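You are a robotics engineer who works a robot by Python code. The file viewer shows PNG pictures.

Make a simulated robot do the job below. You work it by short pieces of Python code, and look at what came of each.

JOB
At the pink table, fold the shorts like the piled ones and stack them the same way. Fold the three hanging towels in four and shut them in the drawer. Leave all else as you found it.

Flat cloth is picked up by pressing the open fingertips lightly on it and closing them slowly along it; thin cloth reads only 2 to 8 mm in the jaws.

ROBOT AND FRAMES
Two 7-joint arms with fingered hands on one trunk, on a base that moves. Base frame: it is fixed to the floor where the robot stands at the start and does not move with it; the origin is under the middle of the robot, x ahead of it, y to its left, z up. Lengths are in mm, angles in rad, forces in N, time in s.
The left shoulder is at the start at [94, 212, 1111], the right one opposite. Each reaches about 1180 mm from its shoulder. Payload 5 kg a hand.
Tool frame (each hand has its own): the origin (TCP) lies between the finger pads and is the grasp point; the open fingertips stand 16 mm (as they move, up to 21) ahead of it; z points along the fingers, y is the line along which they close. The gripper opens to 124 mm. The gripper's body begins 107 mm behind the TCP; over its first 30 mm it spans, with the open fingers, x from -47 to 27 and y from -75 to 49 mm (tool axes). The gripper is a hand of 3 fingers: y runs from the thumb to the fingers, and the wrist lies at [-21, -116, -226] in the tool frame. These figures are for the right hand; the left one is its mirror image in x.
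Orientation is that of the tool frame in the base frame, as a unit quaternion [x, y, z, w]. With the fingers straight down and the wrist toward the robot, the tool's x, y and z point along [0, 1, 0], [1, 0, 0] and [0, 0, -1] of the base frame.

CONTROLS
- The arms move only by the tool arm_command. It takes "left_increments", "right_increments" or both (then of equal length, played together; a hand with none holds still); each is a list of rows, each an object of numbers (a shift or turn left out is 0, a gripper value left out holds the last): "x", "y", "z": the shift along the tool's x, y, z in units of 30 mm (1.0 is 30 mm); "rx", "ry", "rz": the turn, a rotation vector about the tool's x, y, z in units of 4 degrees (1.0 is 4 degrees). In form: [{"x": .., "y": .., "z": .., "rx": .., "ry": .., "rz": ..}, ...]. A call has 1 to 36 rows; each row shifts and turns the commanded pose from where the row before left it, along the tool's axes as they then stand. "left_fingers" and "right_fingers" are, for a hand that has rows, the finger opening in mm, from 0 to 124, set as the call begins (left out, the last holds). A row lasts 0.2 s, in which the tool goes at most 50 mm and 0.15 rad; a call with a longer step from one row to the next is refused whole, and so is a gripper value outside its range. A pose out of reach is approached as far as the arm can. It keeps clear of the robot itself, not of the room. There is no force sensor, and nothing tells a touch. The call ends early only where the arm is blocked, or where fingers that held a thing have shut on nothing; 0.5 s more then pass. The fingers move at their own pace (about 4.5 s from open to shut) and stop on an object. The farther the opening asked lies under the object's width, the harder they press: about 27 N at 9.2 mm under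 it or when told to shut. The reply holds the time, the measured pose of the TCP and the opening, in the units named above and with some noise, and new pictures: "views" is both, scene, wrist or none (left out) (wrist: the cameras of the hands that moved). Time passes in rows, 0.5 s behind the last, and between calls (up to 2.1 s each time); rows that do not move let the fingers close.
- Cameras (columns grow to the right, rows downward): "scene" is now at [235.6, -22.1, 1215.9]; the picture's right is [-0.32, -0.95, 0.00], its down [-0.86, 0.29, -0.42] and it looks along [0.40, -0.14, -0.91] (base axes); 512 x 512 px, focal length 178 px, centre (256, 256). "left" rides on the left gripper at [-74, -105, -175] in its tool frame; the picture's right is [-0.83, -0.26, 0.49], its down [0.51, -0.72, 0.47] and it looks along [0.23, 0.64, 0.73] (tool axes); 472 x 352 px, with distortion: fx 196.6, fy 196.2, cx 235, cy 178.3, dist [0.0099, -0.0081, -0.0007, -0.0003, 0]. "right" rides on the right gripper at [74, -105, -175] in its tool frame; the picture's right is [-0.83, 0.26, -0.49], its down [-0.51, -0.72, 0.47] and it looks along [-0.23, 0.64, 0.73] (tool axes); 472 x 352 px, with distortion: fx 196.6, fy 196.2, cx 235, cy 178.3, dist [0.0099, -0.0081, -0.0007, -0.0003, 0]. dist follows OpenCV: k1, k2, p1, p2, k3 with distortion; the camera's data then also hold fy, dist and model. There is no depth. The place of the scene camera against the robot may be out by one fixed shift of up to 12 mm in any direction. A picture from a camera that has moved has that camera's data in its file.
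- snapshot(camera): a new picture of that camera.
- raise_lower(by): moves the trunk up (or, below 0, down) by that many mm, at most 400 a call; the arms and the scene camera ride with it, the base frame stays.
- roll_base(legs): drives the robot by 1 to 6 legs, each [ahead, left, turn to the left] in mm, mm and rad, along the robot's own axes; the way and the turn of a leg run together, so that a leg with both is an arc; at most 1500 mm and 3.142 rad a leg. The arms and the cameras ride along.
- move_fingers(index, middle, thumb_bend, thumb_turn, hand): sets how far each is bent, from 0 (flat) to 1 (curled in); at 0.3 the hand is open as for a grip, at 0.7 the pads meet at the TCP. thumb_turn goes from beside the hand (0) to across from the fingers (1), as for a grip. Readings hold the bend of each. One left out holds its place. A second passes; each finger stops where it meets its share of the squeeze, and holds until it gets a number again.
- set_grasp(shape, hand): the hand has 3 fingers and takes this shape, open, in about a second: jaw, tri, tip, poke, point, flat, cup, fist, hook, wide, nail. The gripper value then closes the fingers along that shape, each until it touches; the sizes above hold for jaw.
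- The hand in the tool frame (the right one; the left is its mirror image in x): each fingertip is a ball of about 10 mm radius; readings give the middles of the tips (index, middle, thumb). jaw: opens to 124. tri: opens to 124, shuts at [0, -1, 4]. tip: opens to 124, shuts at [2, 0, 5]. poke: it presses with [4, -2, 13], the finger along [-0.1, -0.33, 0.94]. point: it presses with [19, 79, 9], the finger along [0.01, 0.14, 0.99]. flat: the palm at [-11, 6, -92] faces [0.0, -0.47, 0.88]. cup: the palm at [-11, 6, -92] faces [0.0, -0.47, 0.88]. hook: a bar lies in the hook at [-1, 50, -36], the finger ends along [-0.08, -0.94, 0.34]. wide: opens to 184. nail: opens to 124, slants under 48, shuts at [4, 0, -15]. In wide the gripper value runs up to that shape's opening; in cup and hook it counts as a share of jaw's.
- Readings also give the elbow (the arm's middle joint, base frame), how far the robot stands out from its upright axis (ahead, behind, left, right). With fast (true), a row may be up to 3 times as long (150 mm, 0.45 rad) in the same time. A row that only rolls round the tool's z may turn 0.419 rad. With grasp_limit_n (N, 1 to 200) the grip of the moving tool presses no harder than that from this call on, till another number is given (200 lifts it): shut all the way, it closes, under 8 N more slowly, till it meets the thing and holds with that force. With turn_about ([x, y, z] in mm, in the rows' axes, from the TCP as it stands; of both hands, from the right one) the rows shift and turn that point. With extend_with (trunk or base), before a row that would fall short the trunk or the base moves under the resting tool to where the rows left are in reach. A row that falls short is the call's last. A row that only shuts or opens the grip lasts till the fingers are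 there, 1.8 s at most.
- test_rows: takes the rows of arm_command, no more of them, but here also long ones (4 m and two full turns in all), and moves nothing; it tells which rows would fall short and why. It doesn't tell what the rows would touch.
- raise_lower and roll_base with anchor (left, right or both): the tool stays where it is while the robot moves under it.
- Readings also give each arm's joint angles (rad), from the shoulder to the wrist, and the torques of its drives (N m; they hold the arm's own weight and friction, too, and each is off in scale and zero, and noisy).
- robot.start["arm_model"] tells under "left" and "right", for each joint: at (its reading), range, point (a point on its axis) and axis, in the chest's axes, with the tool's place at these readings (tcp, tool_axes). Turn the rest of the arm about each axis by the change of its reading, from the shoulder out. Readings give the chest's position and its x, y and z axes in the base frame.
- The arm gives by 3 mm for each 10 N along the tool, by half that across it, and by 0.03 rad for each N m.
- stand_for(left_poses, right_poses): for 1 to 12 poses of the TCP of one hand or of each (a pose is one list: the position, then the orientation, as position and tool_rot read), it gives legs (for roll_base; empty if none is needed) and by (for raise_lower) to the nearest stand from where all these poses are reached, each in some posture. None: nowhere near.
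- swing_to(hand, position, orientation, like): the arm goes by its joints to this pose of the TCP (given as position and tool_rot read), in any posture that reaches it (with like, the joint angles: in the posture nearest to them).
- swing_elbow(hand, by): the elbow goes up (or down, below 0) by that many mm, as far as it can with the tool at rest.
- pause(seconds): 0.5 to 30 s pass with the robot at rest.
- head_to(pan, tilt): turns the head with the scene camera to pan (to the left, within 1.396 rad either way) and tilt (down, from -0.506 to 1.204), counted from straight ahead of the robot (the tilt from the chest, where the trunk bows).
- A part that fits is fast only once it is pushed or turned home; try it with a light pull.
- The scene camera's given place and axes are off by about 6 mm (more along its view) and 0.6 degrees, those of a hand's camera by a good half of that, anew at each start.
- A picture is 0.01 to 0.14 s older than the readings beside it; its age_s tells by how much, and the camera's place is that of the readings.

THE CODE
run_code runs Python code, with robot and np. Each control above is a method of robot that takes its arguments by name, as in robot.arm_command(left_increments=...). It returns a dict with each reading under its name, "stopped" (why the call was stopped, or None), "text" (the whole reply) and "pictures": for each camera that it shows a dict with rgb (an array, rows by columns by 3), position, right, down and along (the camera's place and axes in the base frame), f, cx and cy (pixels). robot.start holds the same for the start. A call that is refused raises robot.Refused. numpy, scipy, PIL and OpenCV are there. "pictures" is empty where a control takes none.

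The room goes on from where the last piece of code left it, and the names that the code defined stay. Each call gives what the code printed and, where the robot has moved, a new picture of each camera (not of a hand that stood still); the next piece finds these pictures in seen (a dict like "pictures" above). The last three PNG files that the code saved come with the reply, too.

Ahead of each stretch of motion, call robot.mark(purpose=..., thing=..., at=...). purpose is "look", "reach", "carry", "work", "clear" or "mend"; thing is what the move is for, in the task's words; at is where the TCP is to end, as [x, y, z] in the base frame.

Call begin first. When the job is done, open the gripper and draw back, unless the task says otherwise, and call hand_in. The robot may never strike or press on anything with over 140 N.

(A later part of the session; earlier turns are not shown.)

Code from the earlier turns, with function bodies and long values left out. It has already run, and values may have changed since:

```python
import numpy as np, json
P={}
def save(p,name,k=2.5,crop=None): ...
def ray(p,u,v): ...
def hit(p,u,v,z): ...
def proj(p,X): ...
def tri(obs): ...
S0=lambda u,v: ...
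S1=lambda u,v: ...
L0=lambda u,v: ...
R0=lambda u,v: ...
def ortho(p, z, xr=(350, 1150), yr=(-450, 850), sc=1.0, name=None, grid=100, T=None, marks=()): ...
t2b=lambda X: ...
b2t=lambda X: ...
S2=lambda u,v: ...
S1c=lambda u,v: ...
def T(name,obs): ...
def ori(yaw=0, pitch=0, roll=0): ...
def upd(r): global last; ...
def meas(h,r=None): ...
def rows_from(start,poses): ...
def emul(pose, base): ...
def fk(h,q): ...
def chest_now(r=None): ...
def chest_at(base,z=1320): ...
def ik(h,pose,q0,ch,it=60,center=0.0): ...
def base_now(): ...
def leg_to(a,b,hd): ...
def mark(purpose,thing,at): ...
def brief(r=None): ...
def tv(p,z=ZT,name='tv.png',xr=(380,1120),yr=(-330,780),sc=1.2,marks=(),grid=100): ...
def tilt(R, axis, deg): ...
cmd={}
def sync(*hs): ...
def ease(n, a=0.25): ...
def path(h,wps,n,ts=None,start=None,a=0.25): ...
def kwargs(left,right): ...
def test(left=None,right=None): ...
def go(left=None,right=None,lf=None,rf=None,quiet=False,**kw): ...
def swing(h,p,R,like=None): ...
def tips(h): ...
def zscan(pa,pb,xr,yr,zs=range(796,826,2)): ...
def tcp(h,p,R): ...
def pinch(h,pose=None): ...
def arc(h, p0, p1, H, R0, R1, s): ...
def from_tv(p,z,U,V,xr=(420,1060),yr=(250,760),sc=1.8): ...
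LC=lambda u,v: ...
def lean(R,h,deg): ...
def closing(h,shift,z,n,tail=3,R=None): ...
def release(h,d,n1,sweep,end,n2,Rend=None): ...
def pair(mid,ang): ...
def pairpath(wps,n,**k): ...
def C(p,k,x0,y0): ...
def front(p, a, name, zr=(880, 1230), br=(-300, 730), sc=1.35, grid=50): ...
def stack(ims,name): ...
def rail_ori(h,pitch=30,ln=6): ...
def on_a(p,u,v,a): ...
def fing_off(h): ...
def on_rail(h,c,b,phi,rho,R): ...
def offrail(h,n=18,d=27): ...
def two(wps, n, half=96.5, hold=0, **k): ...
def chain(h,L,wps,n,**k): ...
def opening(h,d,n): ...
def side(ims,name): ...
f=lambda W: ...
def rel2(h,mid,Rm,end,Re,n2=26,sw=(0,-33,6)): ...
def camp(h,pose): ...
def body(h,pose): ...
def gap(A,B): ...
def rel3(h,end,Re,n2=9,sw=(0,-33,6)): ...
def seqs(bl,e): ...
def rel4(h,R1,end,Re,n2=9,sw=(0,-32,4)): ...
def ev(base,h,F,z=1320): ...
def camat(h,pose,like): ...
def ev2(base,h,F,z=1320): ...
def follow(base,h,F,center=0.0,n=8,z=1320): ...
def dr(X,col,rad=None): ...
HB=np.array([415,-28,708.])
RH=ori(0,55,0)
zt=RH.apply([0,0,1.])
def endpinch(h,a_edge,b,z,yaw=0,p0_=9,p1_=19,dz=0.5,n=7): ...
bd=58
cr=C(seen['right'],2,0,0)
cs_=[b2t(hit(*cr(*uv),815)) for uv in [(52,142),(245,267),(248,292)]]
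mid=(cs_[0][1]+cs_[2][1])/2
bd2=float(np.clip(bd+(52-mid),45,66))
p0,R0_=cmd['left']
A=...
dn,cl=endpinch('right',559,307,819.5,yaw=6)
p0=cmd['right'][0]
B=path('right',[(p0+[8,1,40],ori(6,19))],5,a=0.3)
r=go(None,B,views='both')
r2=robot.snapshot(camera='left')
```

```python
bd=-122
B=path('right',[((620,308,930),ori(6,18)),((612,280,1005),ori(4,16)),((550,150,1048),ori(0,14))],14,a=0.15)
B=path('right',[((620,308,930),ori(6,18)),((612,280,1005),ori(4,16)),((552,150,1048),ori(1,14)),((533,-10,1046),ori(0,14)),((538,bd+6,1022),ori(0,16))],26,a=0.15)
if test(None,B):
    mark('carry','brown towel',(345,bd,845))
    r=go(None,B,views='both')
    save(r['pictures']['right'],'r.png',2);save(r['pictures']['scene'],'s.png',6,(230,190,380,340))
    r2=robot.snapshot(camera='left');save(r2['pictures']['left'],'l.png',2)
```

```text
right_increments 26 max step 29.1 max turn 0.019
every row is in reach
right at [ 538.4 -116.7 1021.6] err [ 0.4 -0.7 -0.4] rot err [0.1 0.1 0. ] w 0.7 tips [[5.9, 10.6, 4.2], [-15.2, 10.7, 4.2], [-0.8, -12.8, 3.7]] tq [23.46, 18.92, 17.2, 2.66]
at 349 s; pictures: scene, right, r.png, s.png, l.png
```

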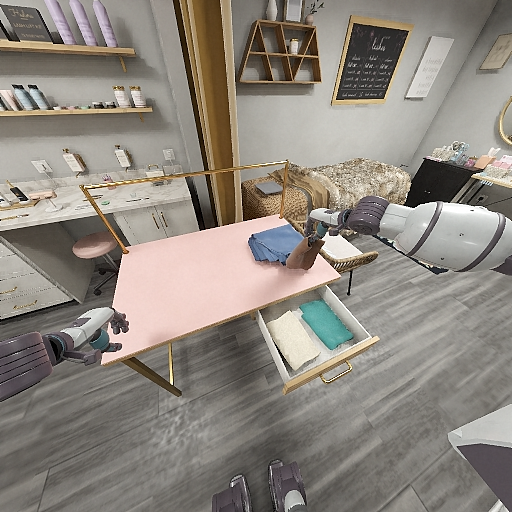

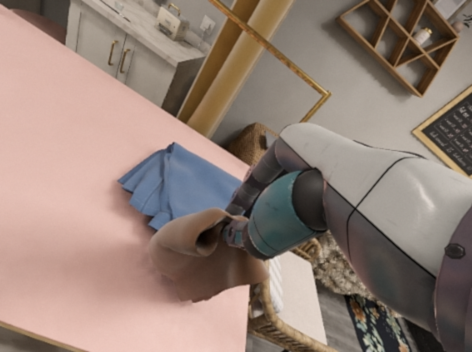

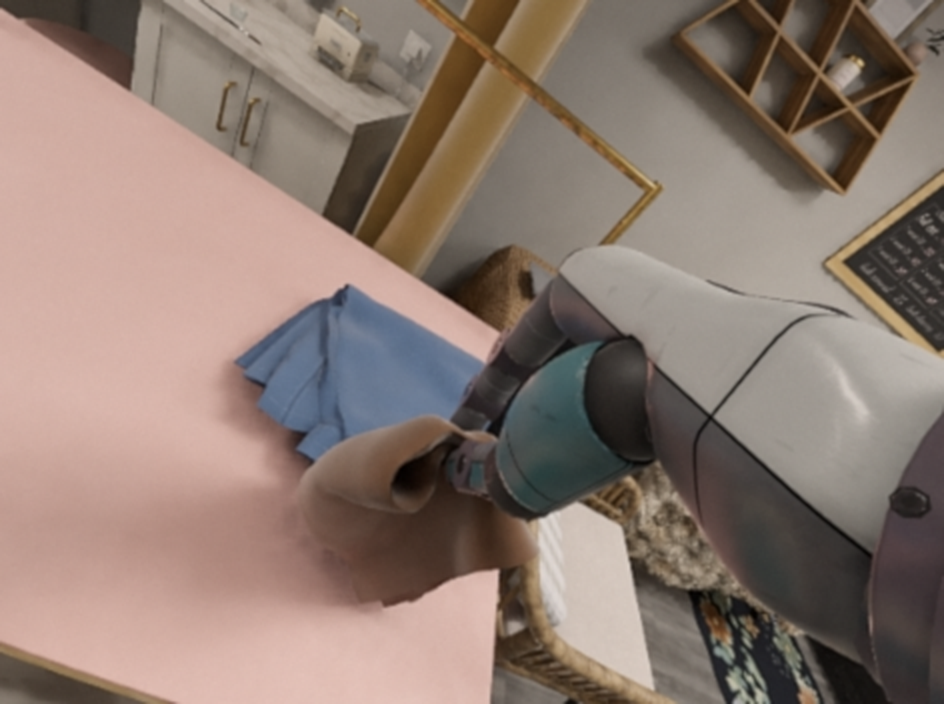

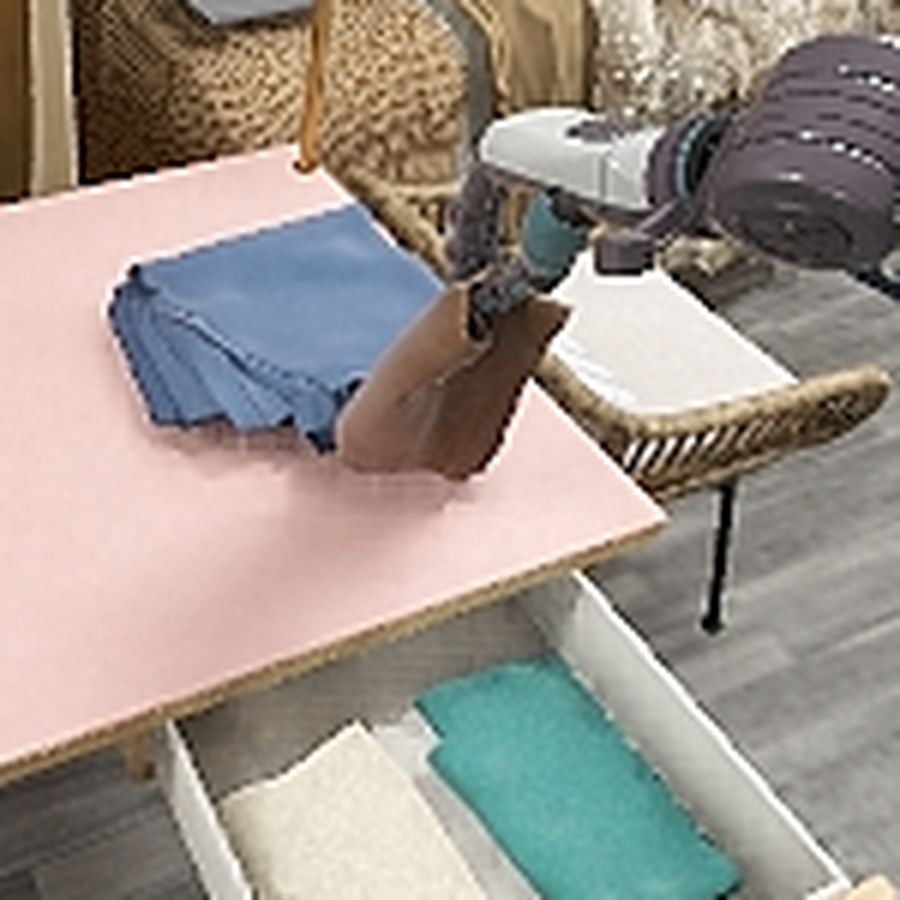

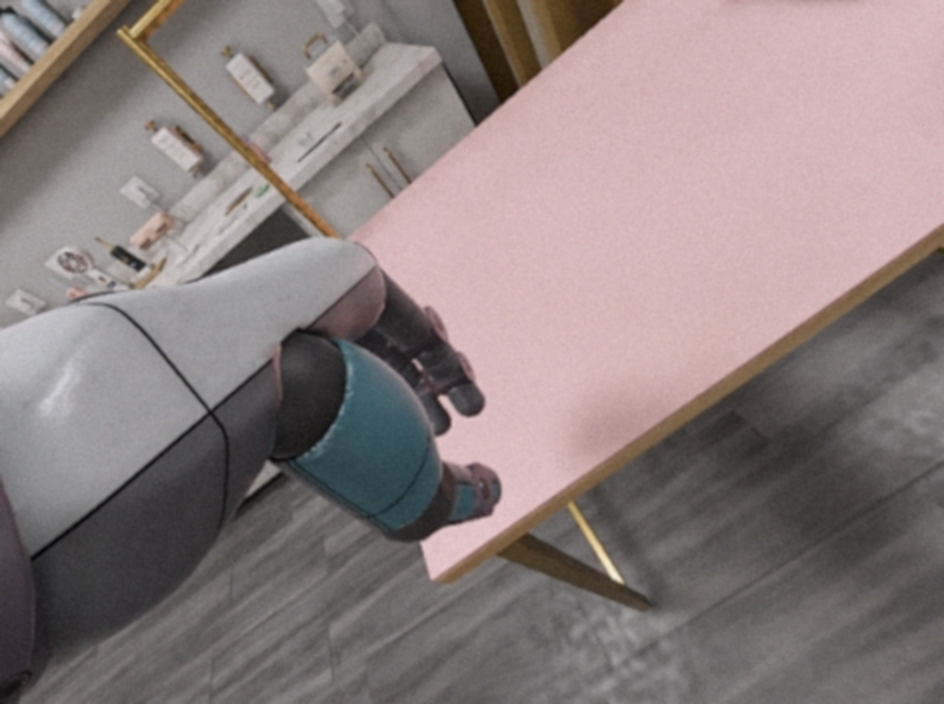

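```python
B=path('right',[((468,bd,950),ori(0,20)),((395,bd,880),ori(0,20))],12,a=0.25)
if test(None,B):
    r=go(None,B,views='both')
    save(r['pictures']['right'],'r.png',2);save(r['pictures']['scene'],'s.png',7,(250,220,380,360))
    tv(r['pictures']['scene'],815,'t2.png',(300,700),(-300,100),2.2,grid=25)
```

```text
right_increments 12 max step 21.9 max turn 0.018
every row is in reach
right at [ 394.7 -121.9  879.9] err [-0.3  0.1 -0.1] rot err [0.  0.  0.1] w 0.7 tips [[5.9, 10.6, 4.2], [-15.2, 10.7, 4.2], [-0.9, -11.9, 3.1]] tq [14.3, 28.88, 13.56, 4.52]
at 352 s; pictures: scene, right, r.png, s.png, t2.png
```

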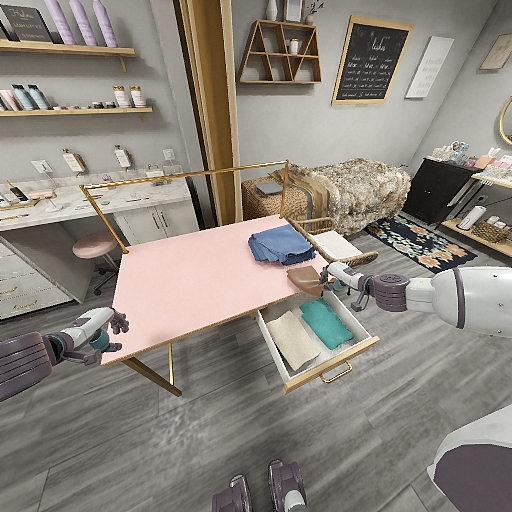

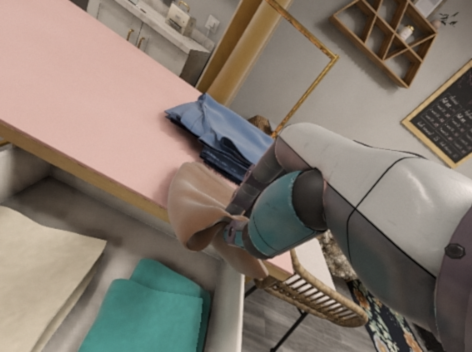

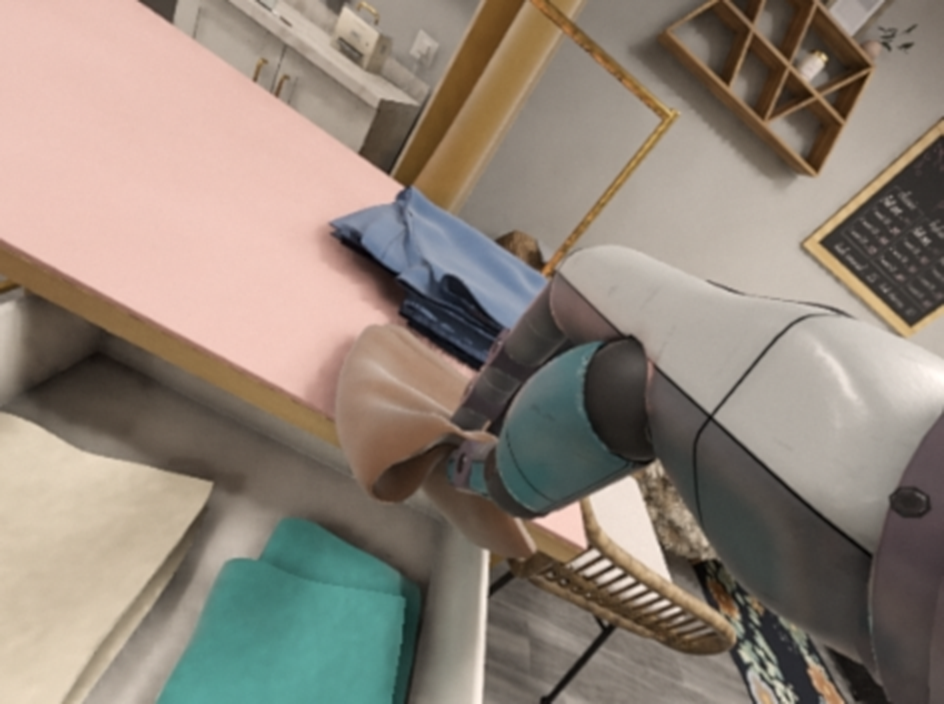

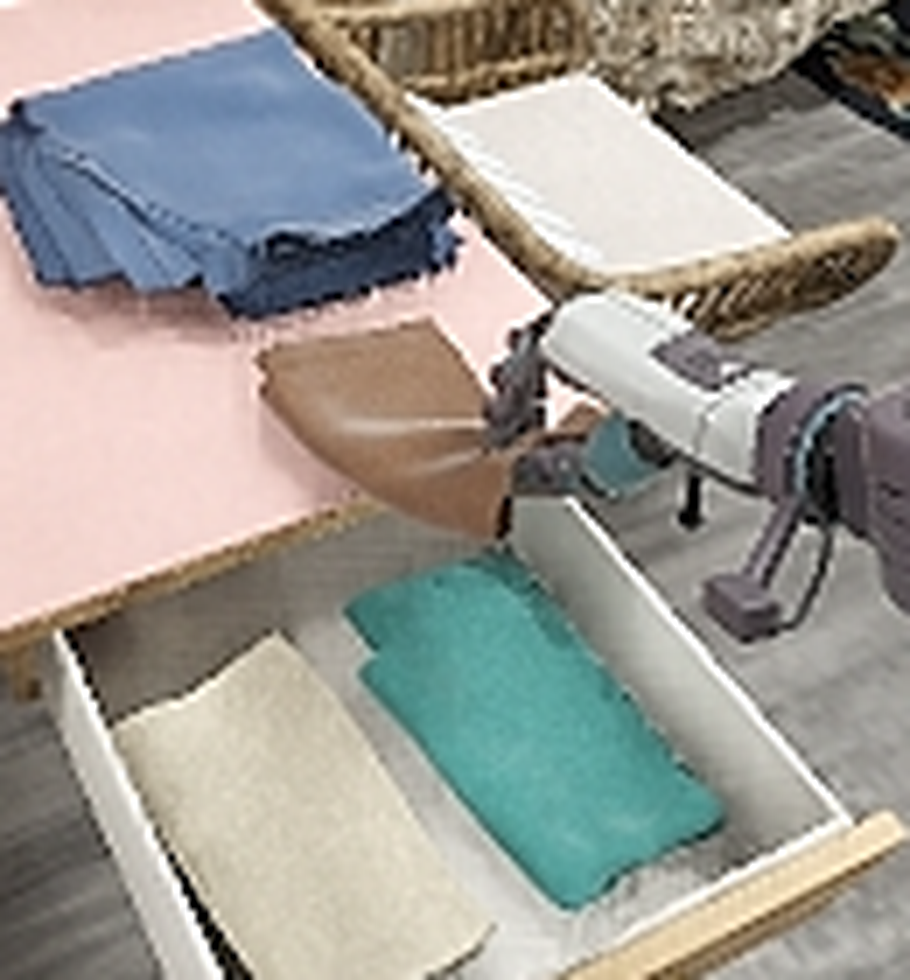

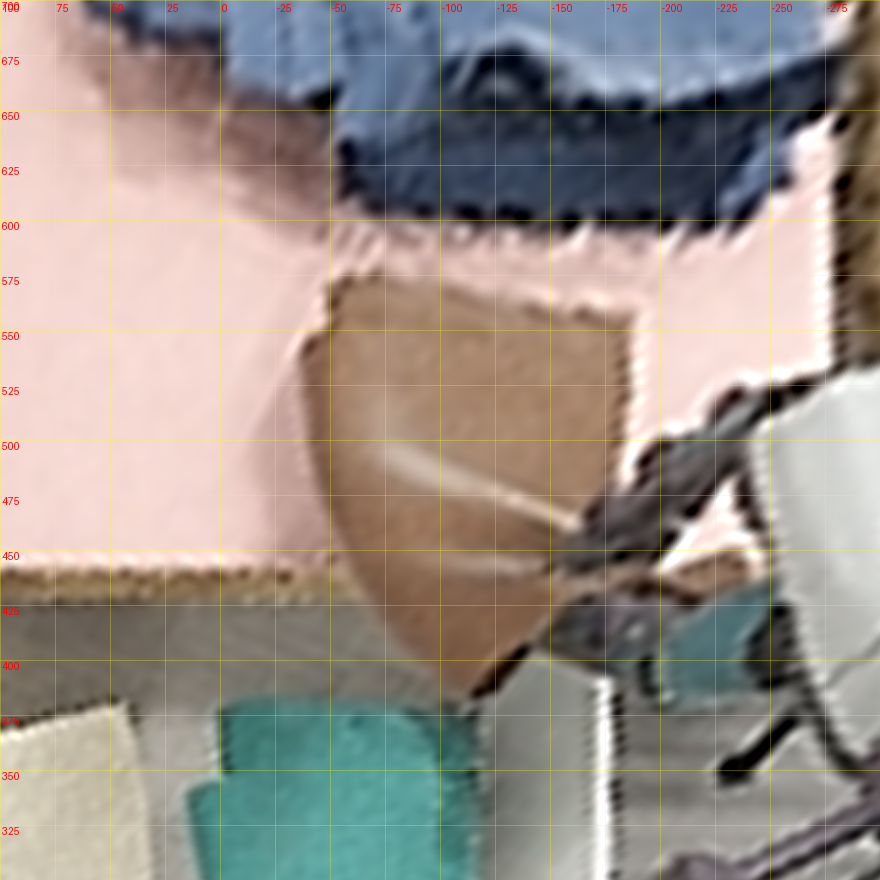

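```python
B=path('right',[((335,bd,825),ori(0,14)),((285,bd,776),ori(0,3)),((243,bd+2,718),ori(0,-9))],18,a=0.2)
if test(None,B):
    mark('carry','brown towel',(243,bd+2,718))
    r=go(None,B,views='both')
    save(r['pictures']['right'],'r.png',2);save(r['pictures']['scene'],'s.png',8,(270,270,380,380))
```

```text
right_increments 18 max step 15.3 max turn 0.046
every row is in reach
right at [ 243.5 -120.5  718.9] err [ 0.5 -0.5  0.9] rot err [-0.3  0.1  0.1] w 0.0 tips [[3.0, 8.5, 5.6], [-16.8, 7.9, 4.6], [-2.1, -12.2, 4.1]] tq [9.91, 29.65, 8.31, 4.45]
at 356 s; pictures: scene, right, r.png, s.png
```

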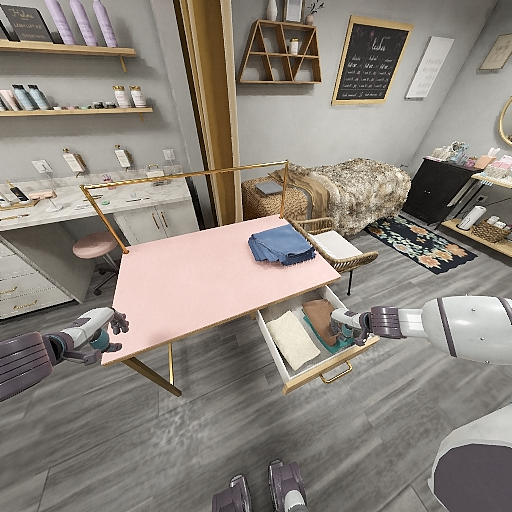

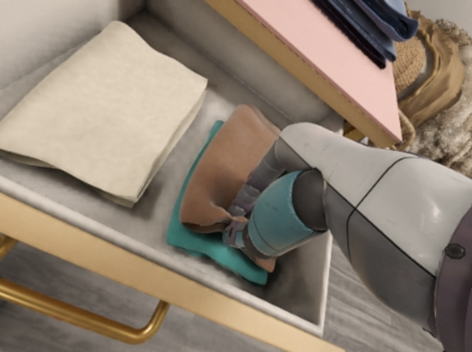

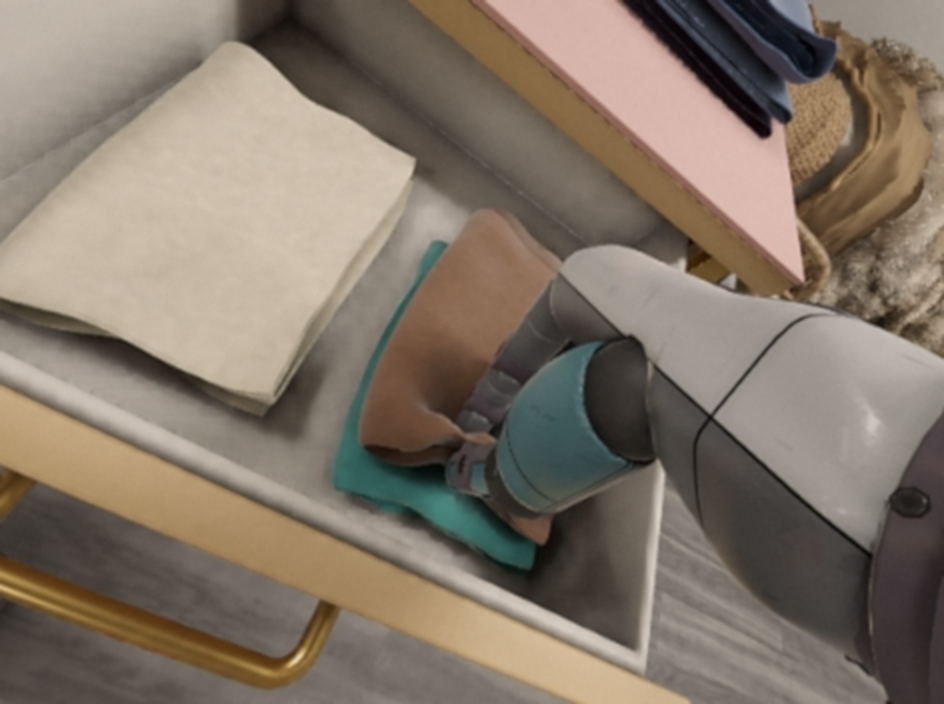

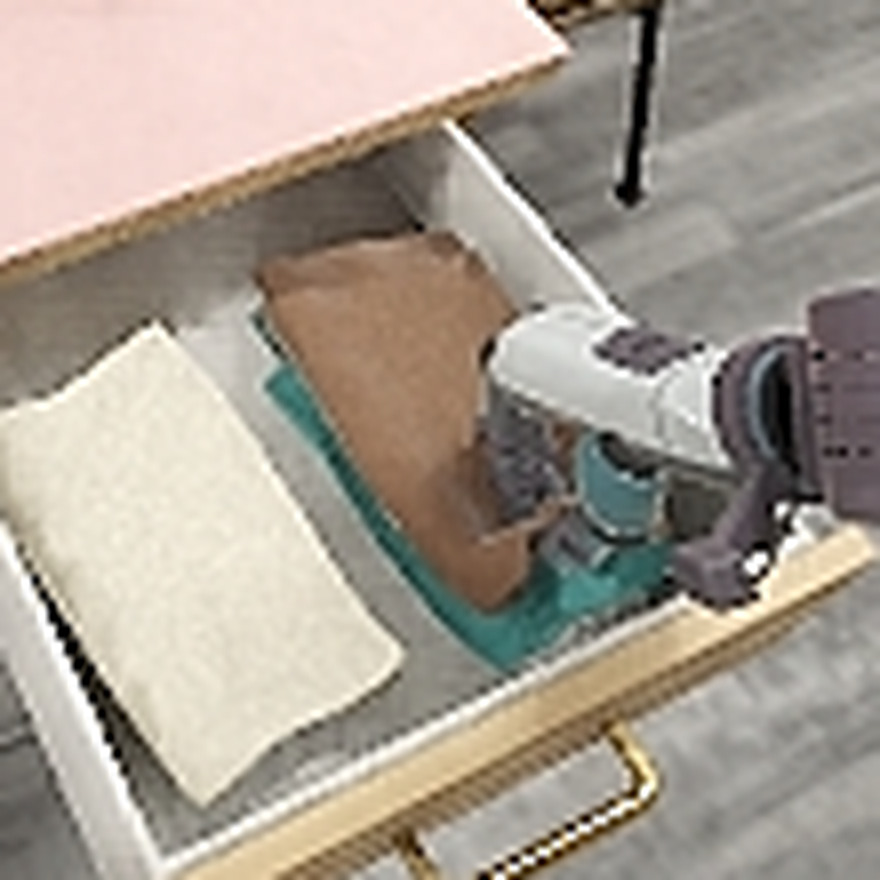

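```python
p0,R0_=cmd['right']
B=[(p0+np.array([-13,0,4.])*i/6,R0_) for i in range(1,7)]
B+=path('right',[((228,p0[1],755),ori(0,-9)),((226,-112,800),ori(0,-5)),((205,-85,838),ori(0,12))],11,start=B[-1],a=0.2)
B2=path('right',[((140,-45,828),ori(0,40)),((90,-26,770),ori(0,53)),((88,-25,734),RH)],12,start=B[-1])
if test(None,B+B2):
    mark('clear','brown towel',(205,-85,838))
    r=go(None,B,rf=28,views='both')
    P['r32']=r['pictures']['right'];P['s32']=r['pictures']['scene']
    save(r['pictures']['right'],'r.png',2.5);save(r['pictures']['scene'],'s.png',8,(255,275,385,395))
    tv(P['r32'],705,'t3.png',(150,540),(-250,170),2.0,grid=25)
```

```text
right_increments 29 max step 29.7 max turn 0.105
every row is in reach
right at [204.6 -84.4 838.2] err [-0.4  0.6  0.2] rot err [ 0.   0.1 -0.1] w 26.9 tips [[8.5, 24.8, 5.3], [-14.8, 22.7, 5.3], [-0.4, -25.1, 4.1]] tq [6.1, 28.28, 7.47, 6.72]
at 360 s; pictures: scene, right, r.png, s.png, t3.png
```

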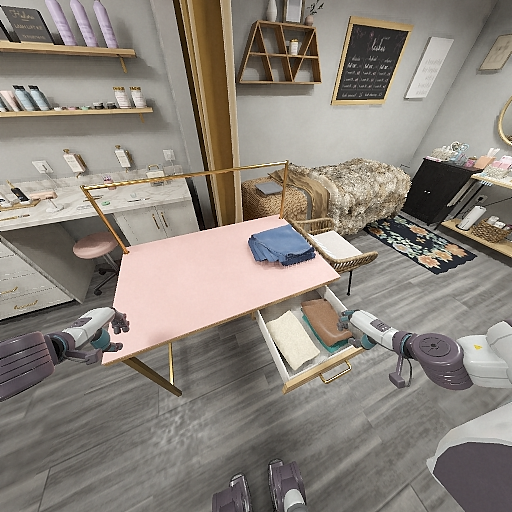

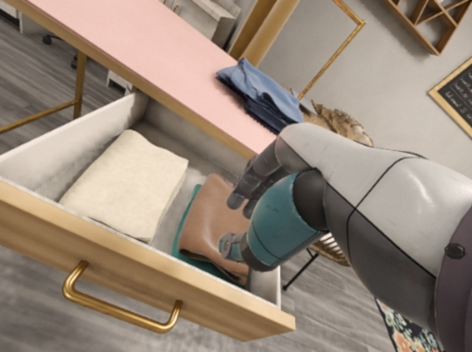

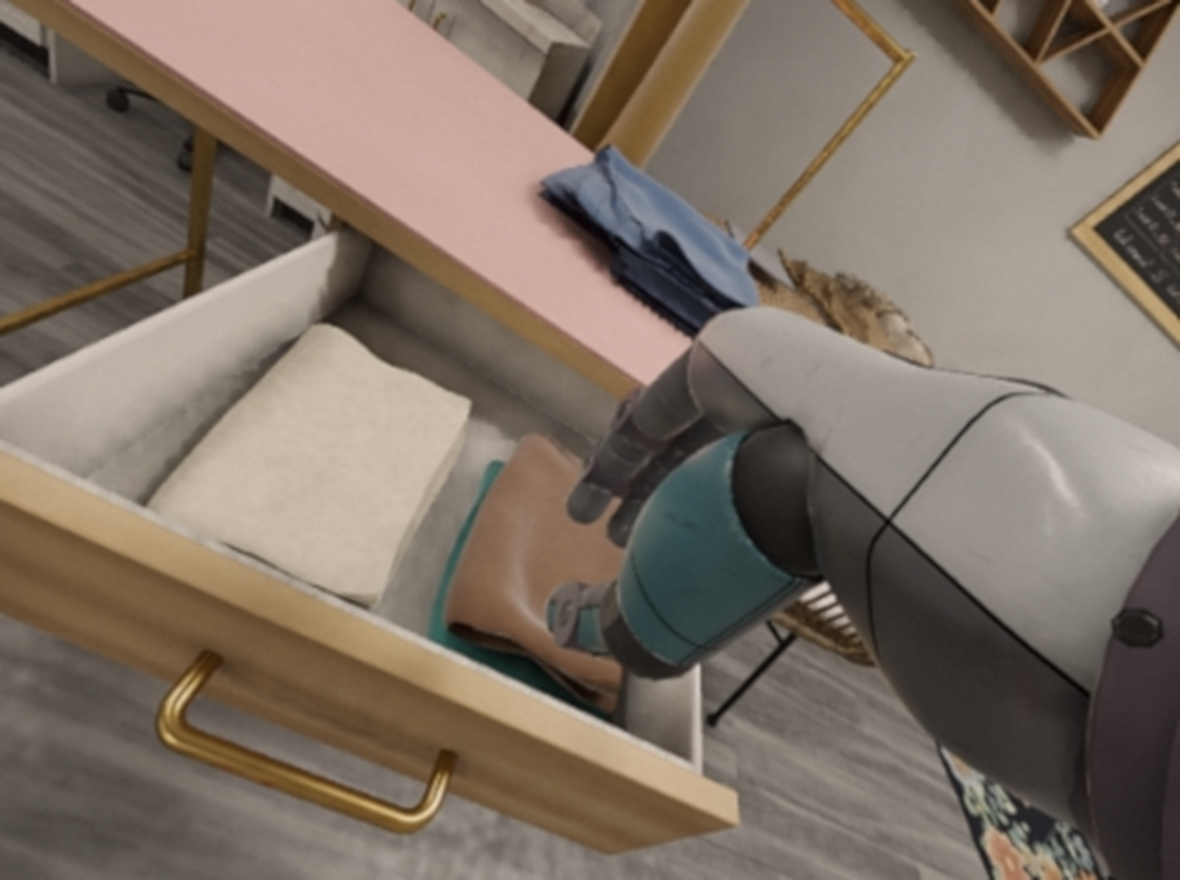

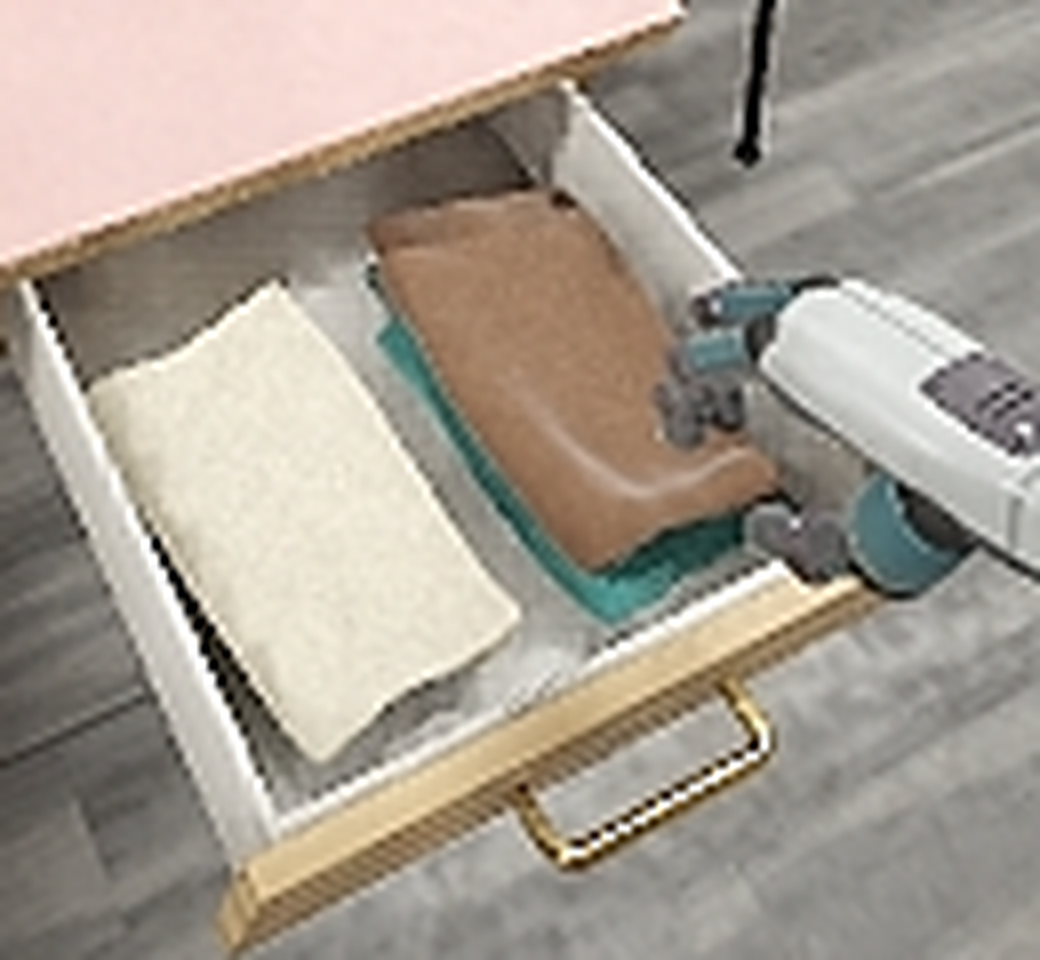

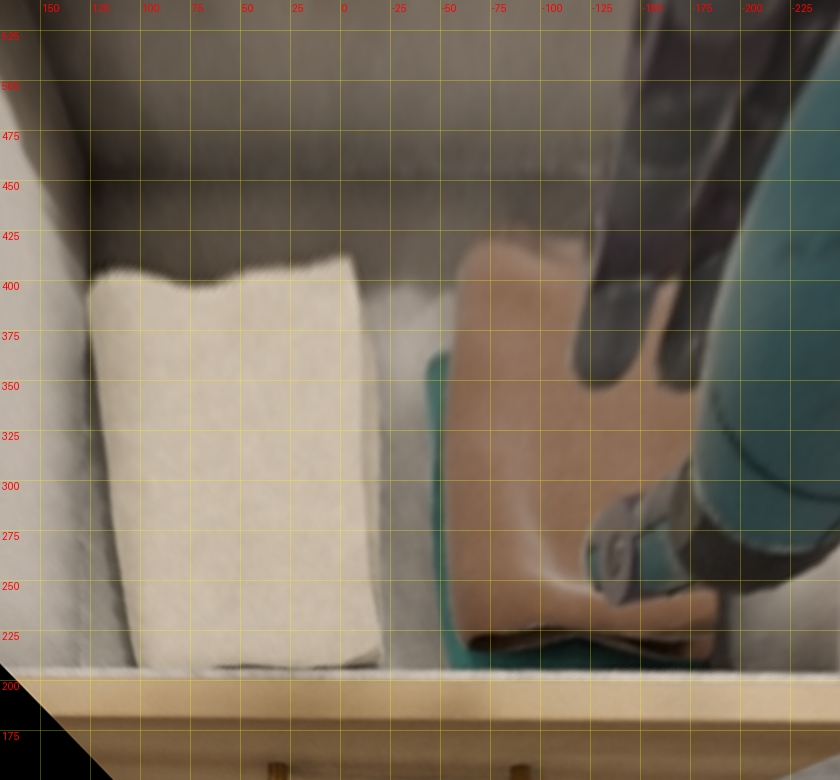

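```python
cr=C(P['r32'],2.5,0,0);cs=C(P['s32'],8,255,275)
print([b2t(hit(*cr(*uv),708)).round(1) for uv in [(230,762),(350,808),(212,660),(447,757)]])
a=P['s25']['rgb'][360:395,270:360].astype(float).mean(2);b=P['s32']['rgb'][360:395,270:360].astype(float).mean(2)
import cv2
print(cv2.phaseCorrelate(a,b),P['s25']['position'],P['s32']['position'])
cr2=C(P['r32'],2.5,0,0)
T('brown loop top',[cr(590,650),cs(735,452)])
T('brown near left',[cr(447,625),cs(592,570)])
```

```text
[array([122.7,  -1.3, 708. ]), array([121.7, -54.9, 708. ]), array([154.5,  29.5, 708. ]), array([153.4, -89.1, 708. ])]
((-0.3484065513974599, -0.16644838269681728), 0.47969644667634775) [ 113.3  302.8 1466.6] [ 111.4  303.4 1469.8]
brown loop top [ 224.4 -185.3  717.9] table: [ 240.8 -163.4  717.9] [7.8, 7.8]
brown near left [217.1 -88.7 699.4] table: [224.5 -67.9 699.4] [4.8, 4.8]
at 360 s; pictures: none, as the robot has not moved
```

```python
H0=np.array([124.5,-25,708.])
B=path('right',[((140,-45,826),ori(0,38)),((94,-27,775),ori(0,52)),(H0-32*zt,RH),(H0,RH)],20,a=0.2)
if test(None,B):
    mark('reach','drawer',H0)
    r=go(None,B,rf=31,views='wrist')
    save(r['pictures']['right'],'r0.png',5,(150,150,300,290))
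    r=go(None,[cmd['right']]*5,rf=0,views='both')
    P['s33']=r['pictures']['scene']
    save(r['pictures']['right'],'r.png',5,(150,150,300,290));save(r['pictures']['scene'],'s.png',8,(255,275,385,395))
```

```text
right_increments 20 max step 18.9 max turn 0.066
every row is in reach
right at [124.2 -24.4 707.5] err [-0.3  0.6 -0.5] rot err [ 0.1 -0.2 -0.1] w 29.2 tips [[8.8, 24.6, 5.3], [-15.3, 25.1, 5.0], [0.6, -27.6, 3.4]] tq [2.54, 26.44, -0.13, 7.89]
right at [126.5 -24.6 707.4] err [ 2.   0.4 -0.6] rot err [ 0.1 -0.2 -0.2] w 1.7 tips [[9.1, 9.9, 4.5], [-16.4, 11.2, 4.7], [0.5, -12.1, 3.1]] tq [0.44, 27.32, -2.34, 6.73]
at 367 s; pictures: scene, right, r0.png, r.png, s.png
```

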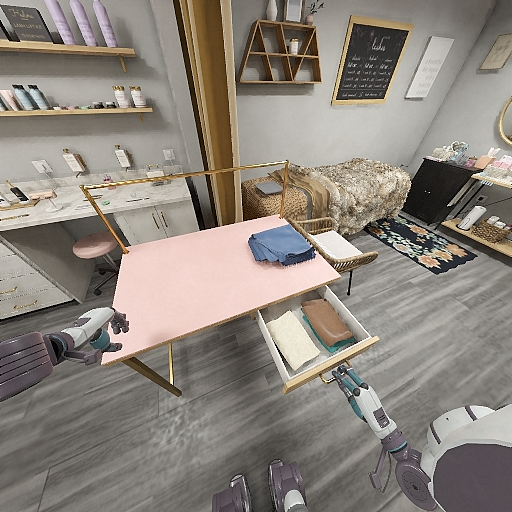

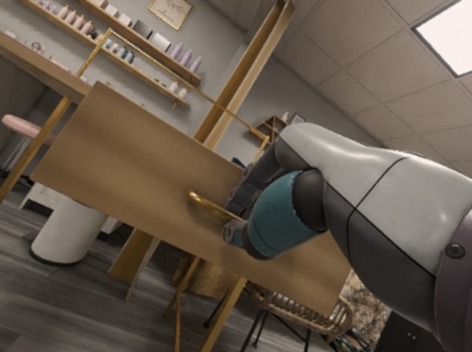

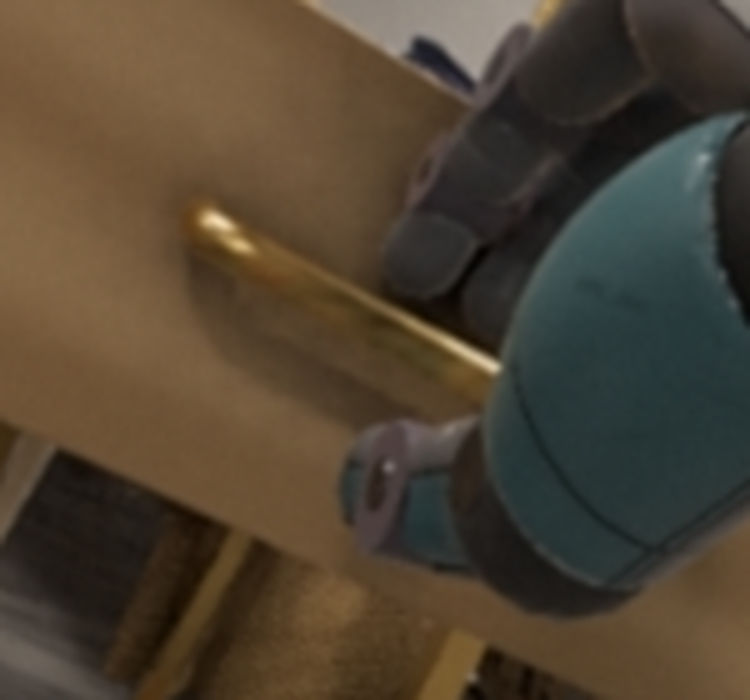

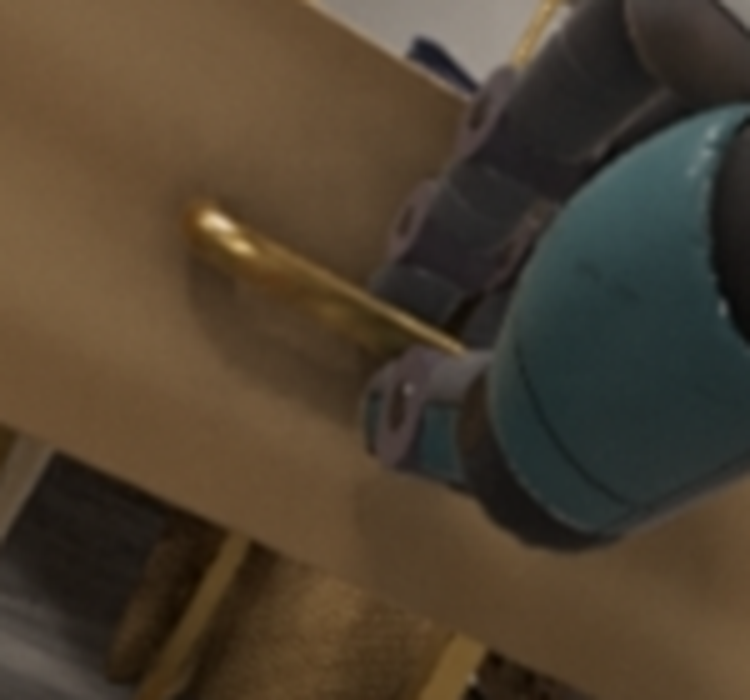

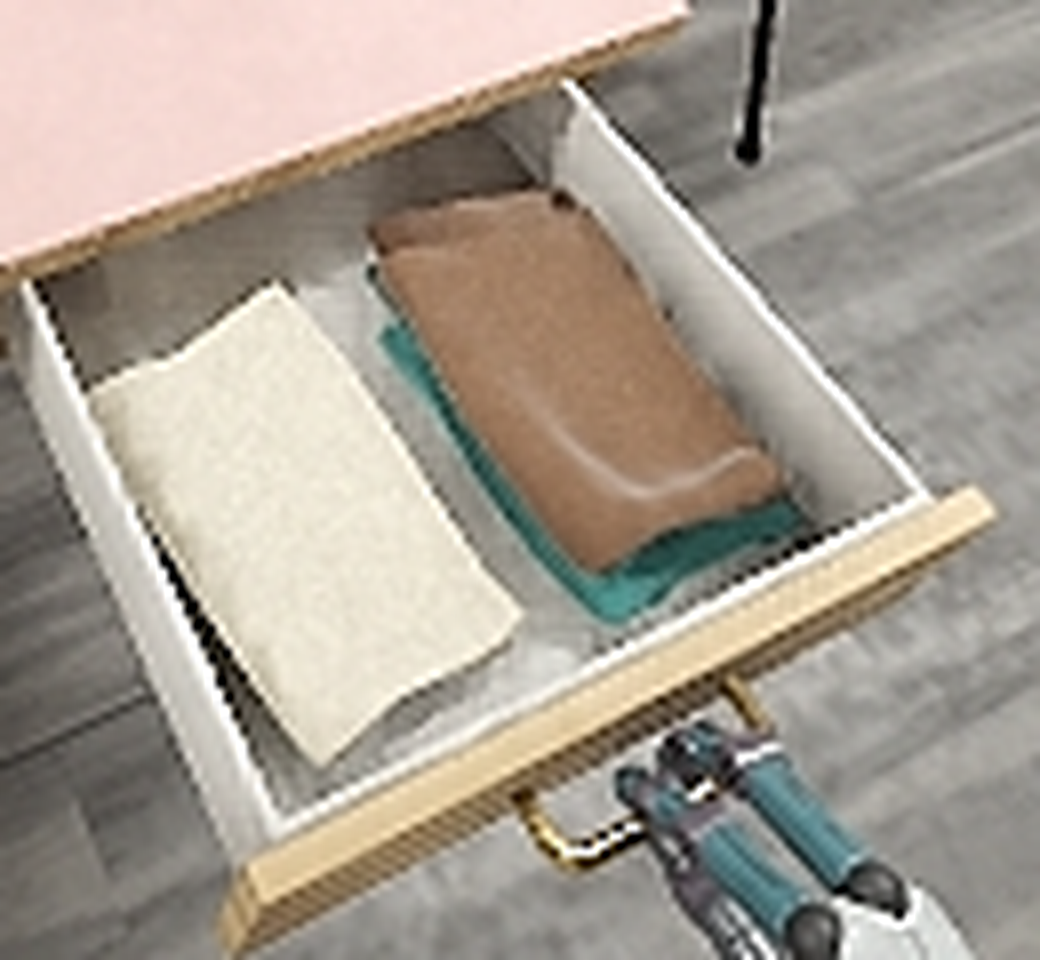

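```python
mark('work','drawer',HB+[2,0,0])
B=path('right',[(np.array([265,-26.2,708.]),RH)],16,a=0.35)
r=go(None,B,views='scene')
save(r['pictures']['scene'],'s.png',8,(245,270,375,390));print(r['right_joint torques'])
```

```text
right at [265.8 -26.9 704.1] err [ 0.8 -0.7 -3.9] rot err [ 0.2 -0.4 -0.4] w 1.0 tips [[10.8, 2.5, 1.4], [-14.5, 2.7, 2.3], [-0.5, -10.8, 3.5]] tq [17.88, 23.8, 11.27, 13.34]
[17.88, 23.8, 11.27, 13.34, -4.07, -4.78, 0.29]
at 370 s; pictures: scene, right, s.png
```

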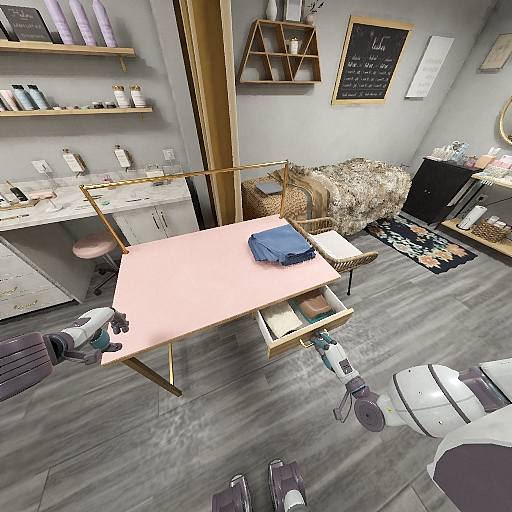

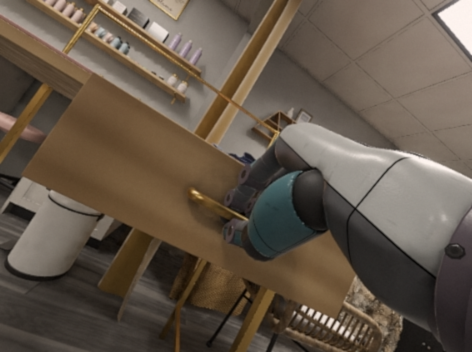

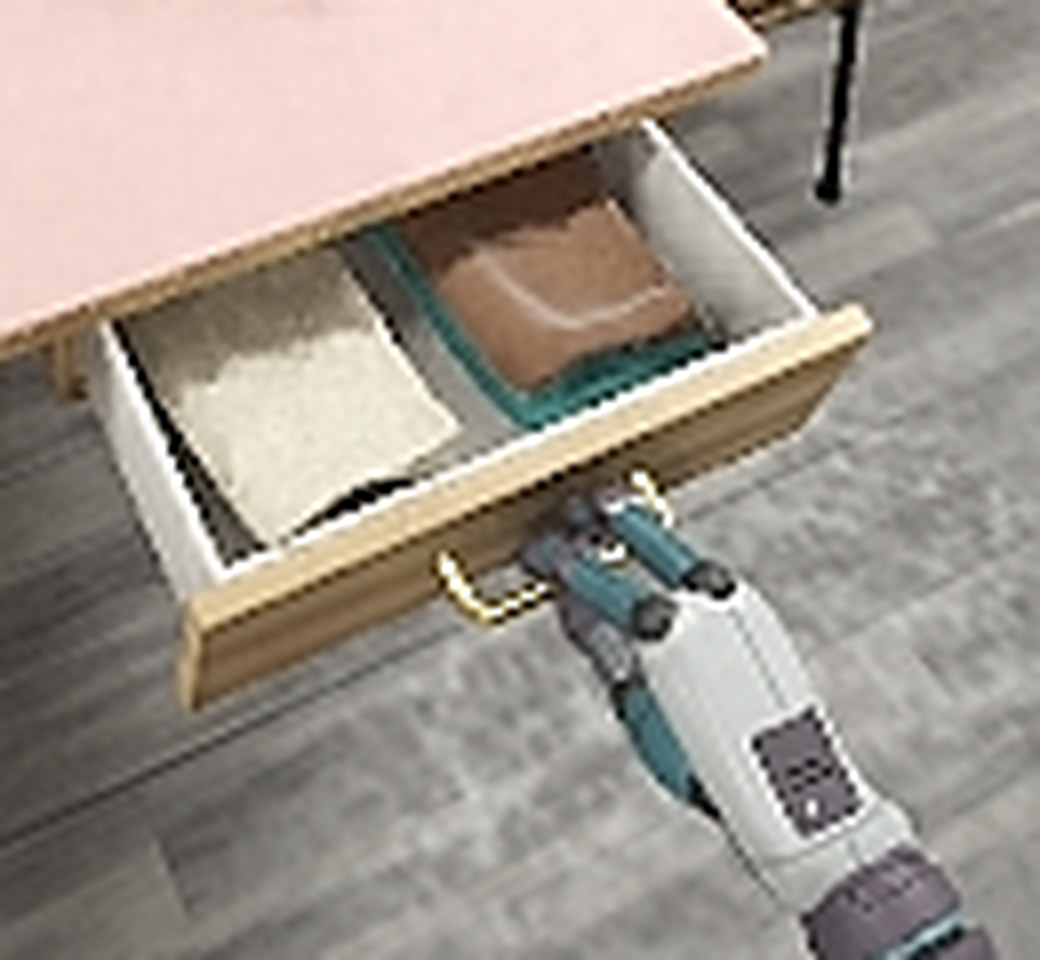

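```python
P['r34']=seen['right']
print(meas('right')[0])
for nm,p,a0 in(('r22',P['r22'],250),('r34',P['r34'],292)):
    front(p,a0,nm+'.png',(630,790),(-260,200),2.2,20)
```

```text
[265.81 -26.9  704.1 ]
at 370 s; pictures: r22.png, r34.png
```

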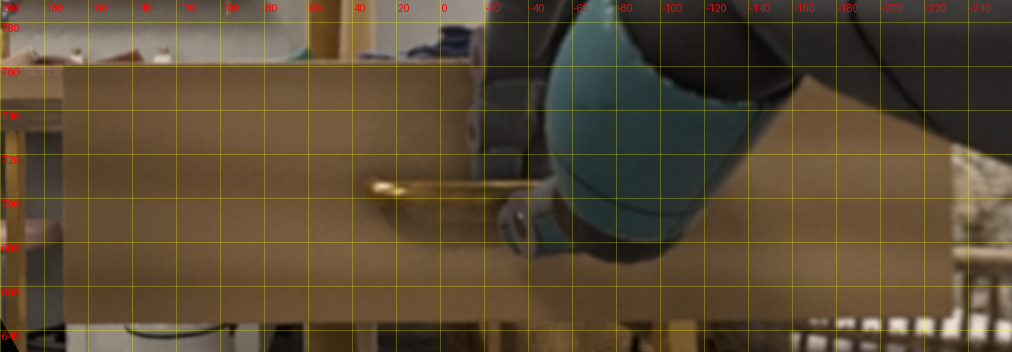

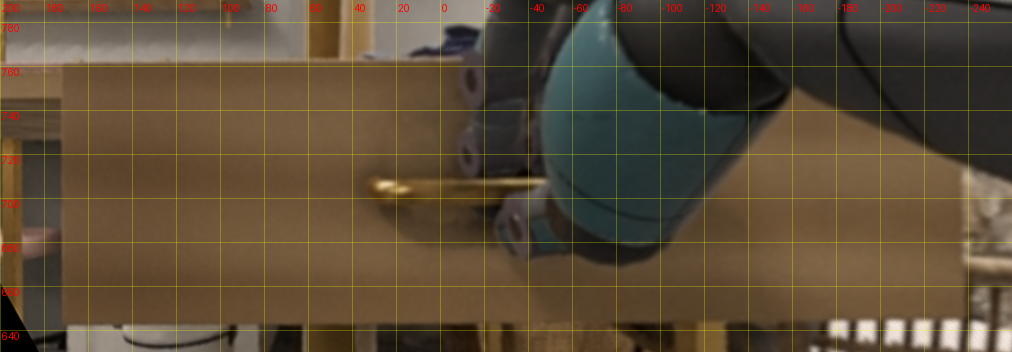

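```python
mark('work','drawer',(429,-28,702))
B=path('right',[(np.array([330,-27,703.]),RH),(np.array([421,-28,702.5]),RH)],16,a=0.3)
B+=[(np.array([421+8*i/4,-28,702.5]),RH) for i in range(1,5)]
r=go(None,B,views='both')
P['r35']=r['pictures']['right']
print(r['right_joint torques'])
front(P['r35'],450,'f1.png',(630,830),(-260,200),2.2,20)
save(r['pictures']['scene'],'s.png',8,(235,260,365,370))
```

```text
right at [429.  -28.2 701. ] err [-0.  -0.2 -1.5] rot err [ 0.   0.1 -0.1] w 0.0 tips [[11.7, 2.1, 3.4], [-15.1, 2.0, 1.0], [-0.6, -7.6, 1.8]] tq [24.52, 21.03, 13.48, 7.82]
[24.52, 21.03, 13.48, 7.82, -1.8, -3.58, -0.05]
at 375 s; pictures: scene, right, f1.png, s.png
```

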